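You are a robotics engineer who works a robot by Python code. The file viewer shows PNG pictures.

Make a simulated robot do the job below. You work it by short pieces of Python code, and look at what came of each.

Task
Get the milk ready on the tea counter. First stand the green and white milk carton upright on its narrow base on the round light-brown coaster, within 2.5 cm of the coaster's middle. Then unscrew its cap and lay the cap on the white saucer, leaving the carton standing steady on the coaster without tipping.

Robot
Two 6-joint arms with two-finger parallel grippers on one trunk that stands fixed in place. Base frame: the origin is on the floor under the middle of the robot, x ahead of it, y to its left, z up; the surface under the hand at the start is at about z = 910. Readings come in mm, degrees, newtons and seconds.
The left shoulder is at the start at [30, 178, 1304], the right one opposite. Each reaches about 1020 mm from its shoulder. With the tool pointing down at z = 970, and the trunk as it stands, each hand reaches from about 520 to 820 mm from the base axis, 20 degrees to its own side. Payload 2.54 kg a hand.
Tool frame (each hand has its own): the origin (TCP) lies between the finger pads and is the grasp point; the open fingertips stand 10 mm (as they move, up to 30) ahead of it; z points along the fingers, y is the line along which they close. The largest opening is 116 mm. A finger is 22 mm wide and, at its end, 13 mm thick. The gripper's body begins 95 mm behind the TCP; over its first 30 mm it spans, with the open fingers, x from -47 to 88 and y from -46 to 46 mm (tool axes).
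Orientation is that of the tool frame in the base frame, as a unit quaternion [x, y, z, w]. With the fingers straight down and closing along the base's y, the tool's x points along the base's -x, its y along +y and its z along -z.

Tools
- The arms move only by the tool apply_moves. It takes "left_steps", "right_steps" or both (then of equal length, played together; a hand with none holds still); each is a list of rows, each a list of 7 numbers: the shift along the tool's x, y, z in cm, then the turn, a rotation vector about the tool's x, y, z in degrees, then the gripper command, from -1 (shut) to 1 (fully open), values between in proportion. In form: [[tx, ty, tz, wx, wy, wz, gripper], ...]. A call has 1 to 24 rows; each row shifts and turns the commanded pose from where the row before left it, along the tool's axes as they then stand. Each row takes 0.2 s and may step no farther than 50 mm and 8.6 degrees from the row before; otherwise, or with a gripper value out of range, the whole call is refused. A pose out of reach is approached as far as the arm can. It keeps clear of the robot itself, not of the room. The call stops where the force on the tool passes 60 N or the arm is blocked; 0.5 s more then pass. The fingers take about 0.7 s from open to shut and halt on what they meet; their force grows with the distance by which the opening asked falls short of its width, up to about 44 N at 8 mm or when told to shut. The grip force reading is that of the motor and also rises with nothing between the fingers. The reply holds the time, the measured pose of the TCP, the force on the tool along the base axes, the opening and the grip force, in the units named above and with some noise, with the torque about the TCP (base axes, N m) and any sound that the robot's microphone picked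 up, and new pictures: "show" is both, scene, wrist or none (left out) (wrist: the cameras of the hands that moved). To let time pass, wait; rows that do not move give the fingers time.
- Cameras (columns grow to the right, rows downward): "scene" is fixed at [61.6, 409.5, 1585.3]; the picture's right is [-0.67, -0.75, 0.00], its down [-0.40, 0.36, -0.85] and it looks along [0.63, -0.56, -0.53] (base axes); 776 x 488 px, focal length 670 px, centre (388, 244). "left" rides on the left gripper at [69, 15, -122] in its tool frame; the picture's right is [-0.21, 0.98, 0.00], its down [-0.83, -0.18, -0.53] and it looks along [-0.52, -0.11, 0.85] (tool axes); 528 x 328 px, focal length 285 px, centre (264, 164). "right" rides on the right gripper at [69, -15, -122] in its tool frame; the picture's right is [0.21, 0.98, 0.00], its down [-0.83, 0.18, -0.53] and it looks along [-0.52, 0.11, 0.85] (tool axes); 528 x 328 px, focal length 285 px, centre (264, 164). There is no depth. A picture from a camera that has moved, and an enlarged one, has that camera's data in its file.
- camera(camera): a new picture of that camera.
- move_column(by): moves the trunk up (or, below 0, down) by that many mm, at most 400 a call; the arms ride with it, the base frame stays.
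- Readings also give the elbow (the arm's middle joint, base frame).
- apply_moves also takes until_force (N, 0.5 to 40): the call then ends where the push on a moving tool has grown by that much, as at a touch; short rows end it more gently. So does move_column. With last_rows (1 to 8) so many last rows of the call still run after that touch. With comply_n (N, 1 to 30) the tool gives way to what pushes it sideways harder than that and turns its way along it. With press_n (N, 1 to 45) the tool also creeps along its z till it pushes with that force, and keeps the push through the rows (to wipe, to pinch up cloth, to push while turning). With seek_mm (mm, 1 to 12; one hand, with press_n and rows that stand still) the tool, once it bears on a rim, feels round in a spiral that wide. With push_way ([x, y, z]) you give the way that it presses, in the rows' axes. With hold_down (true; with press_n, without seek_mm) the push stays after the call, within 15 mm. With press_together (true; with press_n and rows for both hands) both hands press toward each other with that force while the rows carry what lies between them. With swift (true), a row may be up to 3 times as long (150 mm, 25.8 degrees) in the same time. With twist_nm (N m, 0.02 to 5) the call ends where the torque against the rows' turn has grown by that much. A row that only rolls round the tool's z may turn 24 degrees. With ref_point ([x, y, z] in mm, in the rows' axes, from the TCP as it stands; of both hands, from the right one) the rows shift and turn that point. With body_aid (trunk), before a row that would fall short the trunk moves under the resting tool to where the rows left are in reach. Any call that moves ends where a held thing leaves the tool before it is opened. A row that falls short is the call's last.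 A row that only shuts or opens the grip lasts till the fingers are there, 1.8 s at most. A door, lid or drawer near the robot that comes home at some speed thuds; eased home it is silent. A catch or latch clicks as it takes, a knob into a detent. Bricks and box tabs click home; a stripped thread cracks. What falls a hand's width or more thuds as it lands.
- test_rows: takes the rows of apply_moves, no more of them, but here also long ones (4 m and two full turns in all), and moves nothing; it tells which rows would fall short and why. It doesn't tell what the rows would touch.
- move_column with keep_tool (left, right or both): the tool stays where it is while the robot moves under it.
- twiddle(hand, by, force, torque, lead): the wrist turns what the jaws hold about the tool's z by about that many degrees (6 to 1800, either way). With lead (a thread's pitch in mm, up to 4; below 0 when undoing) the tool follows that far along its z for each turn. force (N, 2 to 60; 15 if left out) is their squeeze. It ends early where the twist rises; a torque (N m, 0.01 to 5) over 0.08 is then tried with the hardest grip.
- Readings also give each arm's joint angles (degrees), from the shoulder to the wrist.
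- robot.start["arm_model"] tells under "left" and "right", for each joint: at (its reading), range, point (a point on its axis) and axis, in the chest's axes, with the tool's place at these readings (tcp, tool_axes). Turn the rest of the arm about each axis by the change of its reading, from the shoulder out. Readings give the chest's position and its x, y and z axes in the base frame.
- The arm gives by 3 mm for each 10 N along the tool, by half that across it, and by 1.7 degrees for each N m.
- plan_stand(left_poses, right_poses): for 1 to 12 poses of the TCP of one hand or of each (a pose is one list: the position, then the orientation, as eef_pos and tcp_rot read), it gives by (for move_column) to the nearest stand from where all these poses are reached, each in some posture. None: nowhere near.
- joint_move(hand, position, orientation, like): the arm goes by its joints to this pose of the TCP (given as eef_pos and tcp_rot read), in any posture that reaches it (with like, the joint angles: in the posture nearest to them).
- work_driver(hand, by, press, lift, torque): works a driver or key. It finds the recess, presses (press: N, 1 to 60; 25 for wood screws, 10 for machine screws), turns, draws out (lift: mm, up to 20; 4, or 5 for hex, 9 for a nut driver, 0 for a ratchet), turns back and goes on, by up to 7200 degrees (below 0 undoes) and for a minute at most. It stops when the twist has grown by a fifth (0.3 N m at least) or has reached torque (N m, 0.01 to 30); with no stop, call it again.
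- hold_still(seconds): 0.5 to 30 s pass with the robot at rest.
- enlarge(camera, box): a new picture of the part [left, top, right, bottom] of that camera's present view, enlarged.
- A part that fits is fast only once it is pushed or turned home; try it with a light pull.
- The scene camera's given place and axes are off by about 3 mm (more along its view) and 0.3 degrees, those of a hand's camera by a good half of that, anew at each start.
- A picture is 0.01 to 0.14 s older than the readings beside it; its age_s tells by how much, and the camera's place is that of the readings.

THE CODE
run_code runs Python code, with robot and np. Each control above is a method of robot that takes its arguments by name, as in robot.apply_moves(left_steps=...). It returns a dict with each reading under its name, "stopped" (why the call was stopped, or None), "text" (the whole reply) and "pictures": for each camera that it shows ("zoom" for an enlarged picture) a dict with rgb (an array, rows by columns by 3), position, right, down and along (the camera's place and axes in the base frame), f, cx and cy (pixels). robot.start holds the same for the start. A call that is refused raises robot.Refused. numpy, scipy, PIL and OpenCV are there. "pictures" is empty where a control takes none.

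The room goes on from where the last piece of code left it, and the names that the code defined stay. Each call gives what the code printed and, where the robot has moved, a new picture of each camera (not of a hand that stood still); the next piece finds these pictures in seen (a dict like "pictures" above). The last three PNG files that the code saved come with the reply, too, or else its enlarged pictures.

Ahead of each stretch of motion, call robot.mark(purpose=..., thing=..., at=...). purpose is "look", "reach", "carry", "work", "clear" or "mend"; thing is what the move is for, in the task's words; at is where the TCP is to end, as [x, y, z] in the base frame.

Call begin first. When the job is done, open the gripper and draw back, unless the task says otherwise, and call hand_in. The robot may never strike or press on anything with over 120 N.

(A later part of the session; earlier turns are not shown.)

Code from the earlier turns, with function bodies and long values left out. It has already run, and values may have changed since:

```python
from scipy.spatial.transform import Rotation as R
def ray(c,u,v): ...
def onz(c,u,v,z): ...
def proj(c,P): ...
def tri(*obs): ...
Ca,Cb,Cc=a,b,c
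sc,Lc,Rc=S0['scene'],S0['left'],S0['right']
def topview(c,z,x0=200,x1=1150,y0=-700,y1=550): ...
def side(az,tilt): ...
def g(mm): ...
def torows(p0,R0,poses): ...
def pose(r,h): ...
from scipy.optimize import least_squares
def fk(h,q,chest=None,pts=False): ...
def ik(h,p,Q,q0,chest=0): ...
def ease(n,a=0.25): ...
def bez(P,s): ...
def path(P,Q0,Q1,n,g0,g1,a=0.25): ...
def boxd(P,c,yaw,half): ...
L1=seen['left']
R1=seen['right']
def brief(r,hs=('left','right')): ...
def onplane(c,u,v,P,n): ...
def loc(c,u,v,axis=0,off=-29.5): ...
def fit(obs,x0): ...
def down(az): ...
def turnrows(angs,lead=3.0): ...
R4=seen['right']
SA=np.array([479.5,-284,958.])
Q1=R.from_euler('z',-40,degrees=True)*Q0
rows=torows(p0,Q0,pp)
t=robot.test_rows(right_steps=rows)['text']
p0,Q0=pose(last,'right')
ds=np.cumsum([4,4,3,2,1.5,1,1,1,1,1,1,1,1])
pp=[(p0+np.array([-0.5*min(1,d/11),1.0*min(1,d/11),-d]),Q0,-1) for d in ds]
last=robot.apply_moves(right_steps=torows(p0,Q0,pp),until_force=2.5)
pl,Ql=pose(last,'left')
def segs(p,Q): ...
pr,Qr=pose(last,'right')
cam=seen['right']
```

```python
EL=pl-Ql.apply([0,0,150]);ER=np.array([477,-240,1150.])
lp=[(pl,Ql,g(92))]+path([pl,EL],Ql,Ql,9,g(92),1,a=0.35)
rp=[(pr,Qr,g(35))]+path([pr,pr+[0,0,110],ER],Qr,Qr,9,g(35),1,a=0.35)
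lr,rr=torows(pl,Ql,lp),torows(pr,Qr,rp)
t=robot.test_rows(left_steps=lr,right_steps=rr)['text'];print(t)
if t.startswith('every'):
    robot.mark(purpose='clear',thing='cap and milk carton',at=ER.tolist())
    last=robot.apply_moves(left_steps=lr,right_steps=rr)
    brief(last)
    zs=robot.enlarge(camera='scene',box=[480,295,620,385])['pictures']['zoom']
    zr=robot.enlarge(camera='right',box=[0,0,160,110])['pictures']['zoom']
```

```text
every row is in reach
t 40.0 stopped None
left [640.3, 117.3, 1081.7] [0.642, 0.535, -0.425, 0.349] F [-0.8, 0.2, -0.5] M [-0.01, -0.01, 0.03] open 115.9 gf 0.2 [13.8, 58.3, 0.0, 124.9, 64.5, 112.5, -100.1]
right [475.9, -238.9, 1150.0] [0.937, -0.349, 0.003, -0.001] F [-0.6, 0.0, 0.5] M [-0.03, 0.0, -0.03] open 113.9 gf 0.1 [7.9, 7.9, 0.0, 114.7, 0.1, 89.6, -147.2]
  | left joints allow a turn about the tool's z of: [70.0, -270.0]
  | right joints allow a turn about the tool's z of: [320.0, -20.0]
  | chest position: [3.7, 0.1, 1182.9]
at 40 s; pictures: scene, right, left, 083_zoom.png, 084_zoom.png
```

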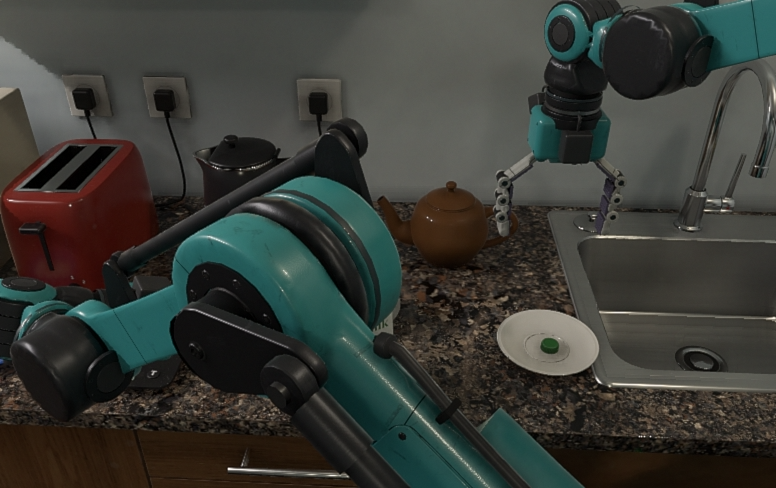

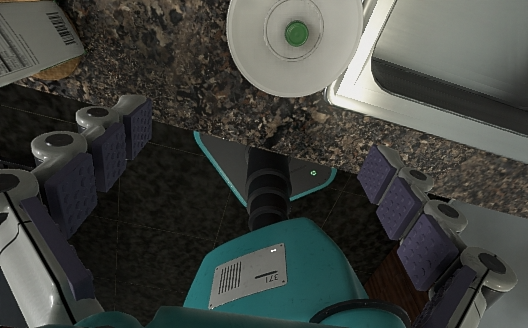

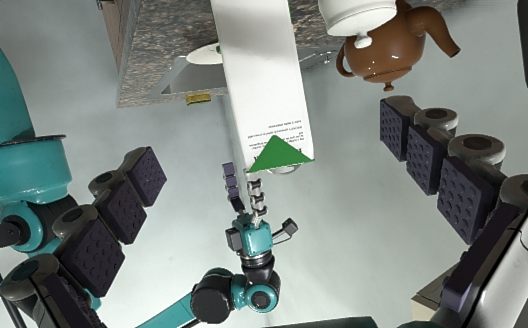

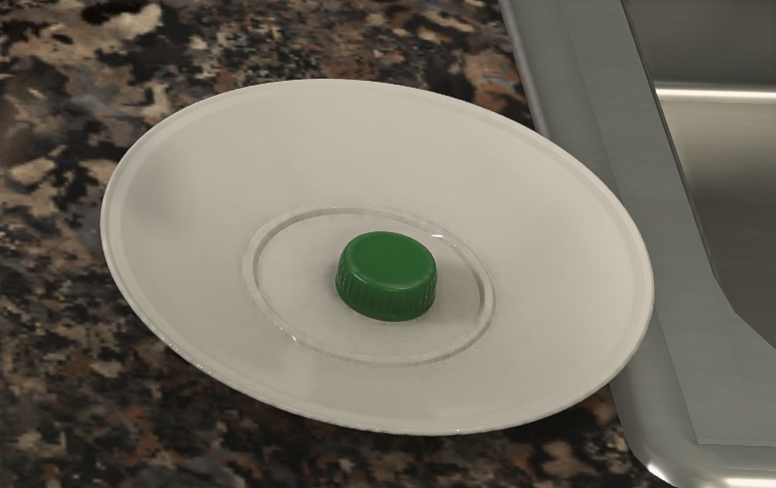

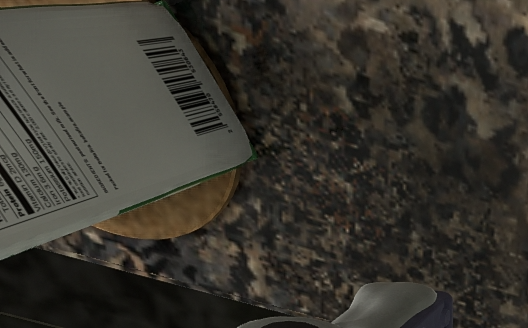

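```python
L5=seen['left']
obs=[(loc(L1,226,228,1,47),L5,(244,172)),(loc(L1,325,209,1,47),L5,(315,160)),(loc(L1,271,172,1,47),L5,(275,135)),
(np.array([-28.5,-44.5,0]),zr,(255,157)),(np.array([28.5,-44.5,0]),zr,(163,1)),(np.array([-29.5,-45,84]),zr,(119,211))]
x,res=fit(obs,[615,-17,911,-11,0,0]);print(x,res)
P=np.array([onz(zr,u,v,910.8) for u,v in [(234,172),(222,205),(195,229),(150,238),(105,230),(200,50),(220,85)]])
s=least_squares(lambda c:np.linalg.norm(P[:,:2]-c,axis=1)-49.7,[615,-12]);print('coaster',s.x,s.fun,'offset',np.linalg.norm(s.x-x[:2]))
```

```text
[616.8  -12.36 909.29 -11.18  -0.27  -0.1 ] [ 0.14  0.8  -0.13  0.28  0.49 -1.14  0.59 -0.31 -0.66  0.19  0.3   0.39]
coaster [620.93 -11.61] [-0.6  -0.19  0.08  0.14  0.59  0.72  0.21] offset 4.194840743959178
at 40 s; pictures: none, as the robot has not moved
```

Request:
hand_in()

```text
Handed in.
```

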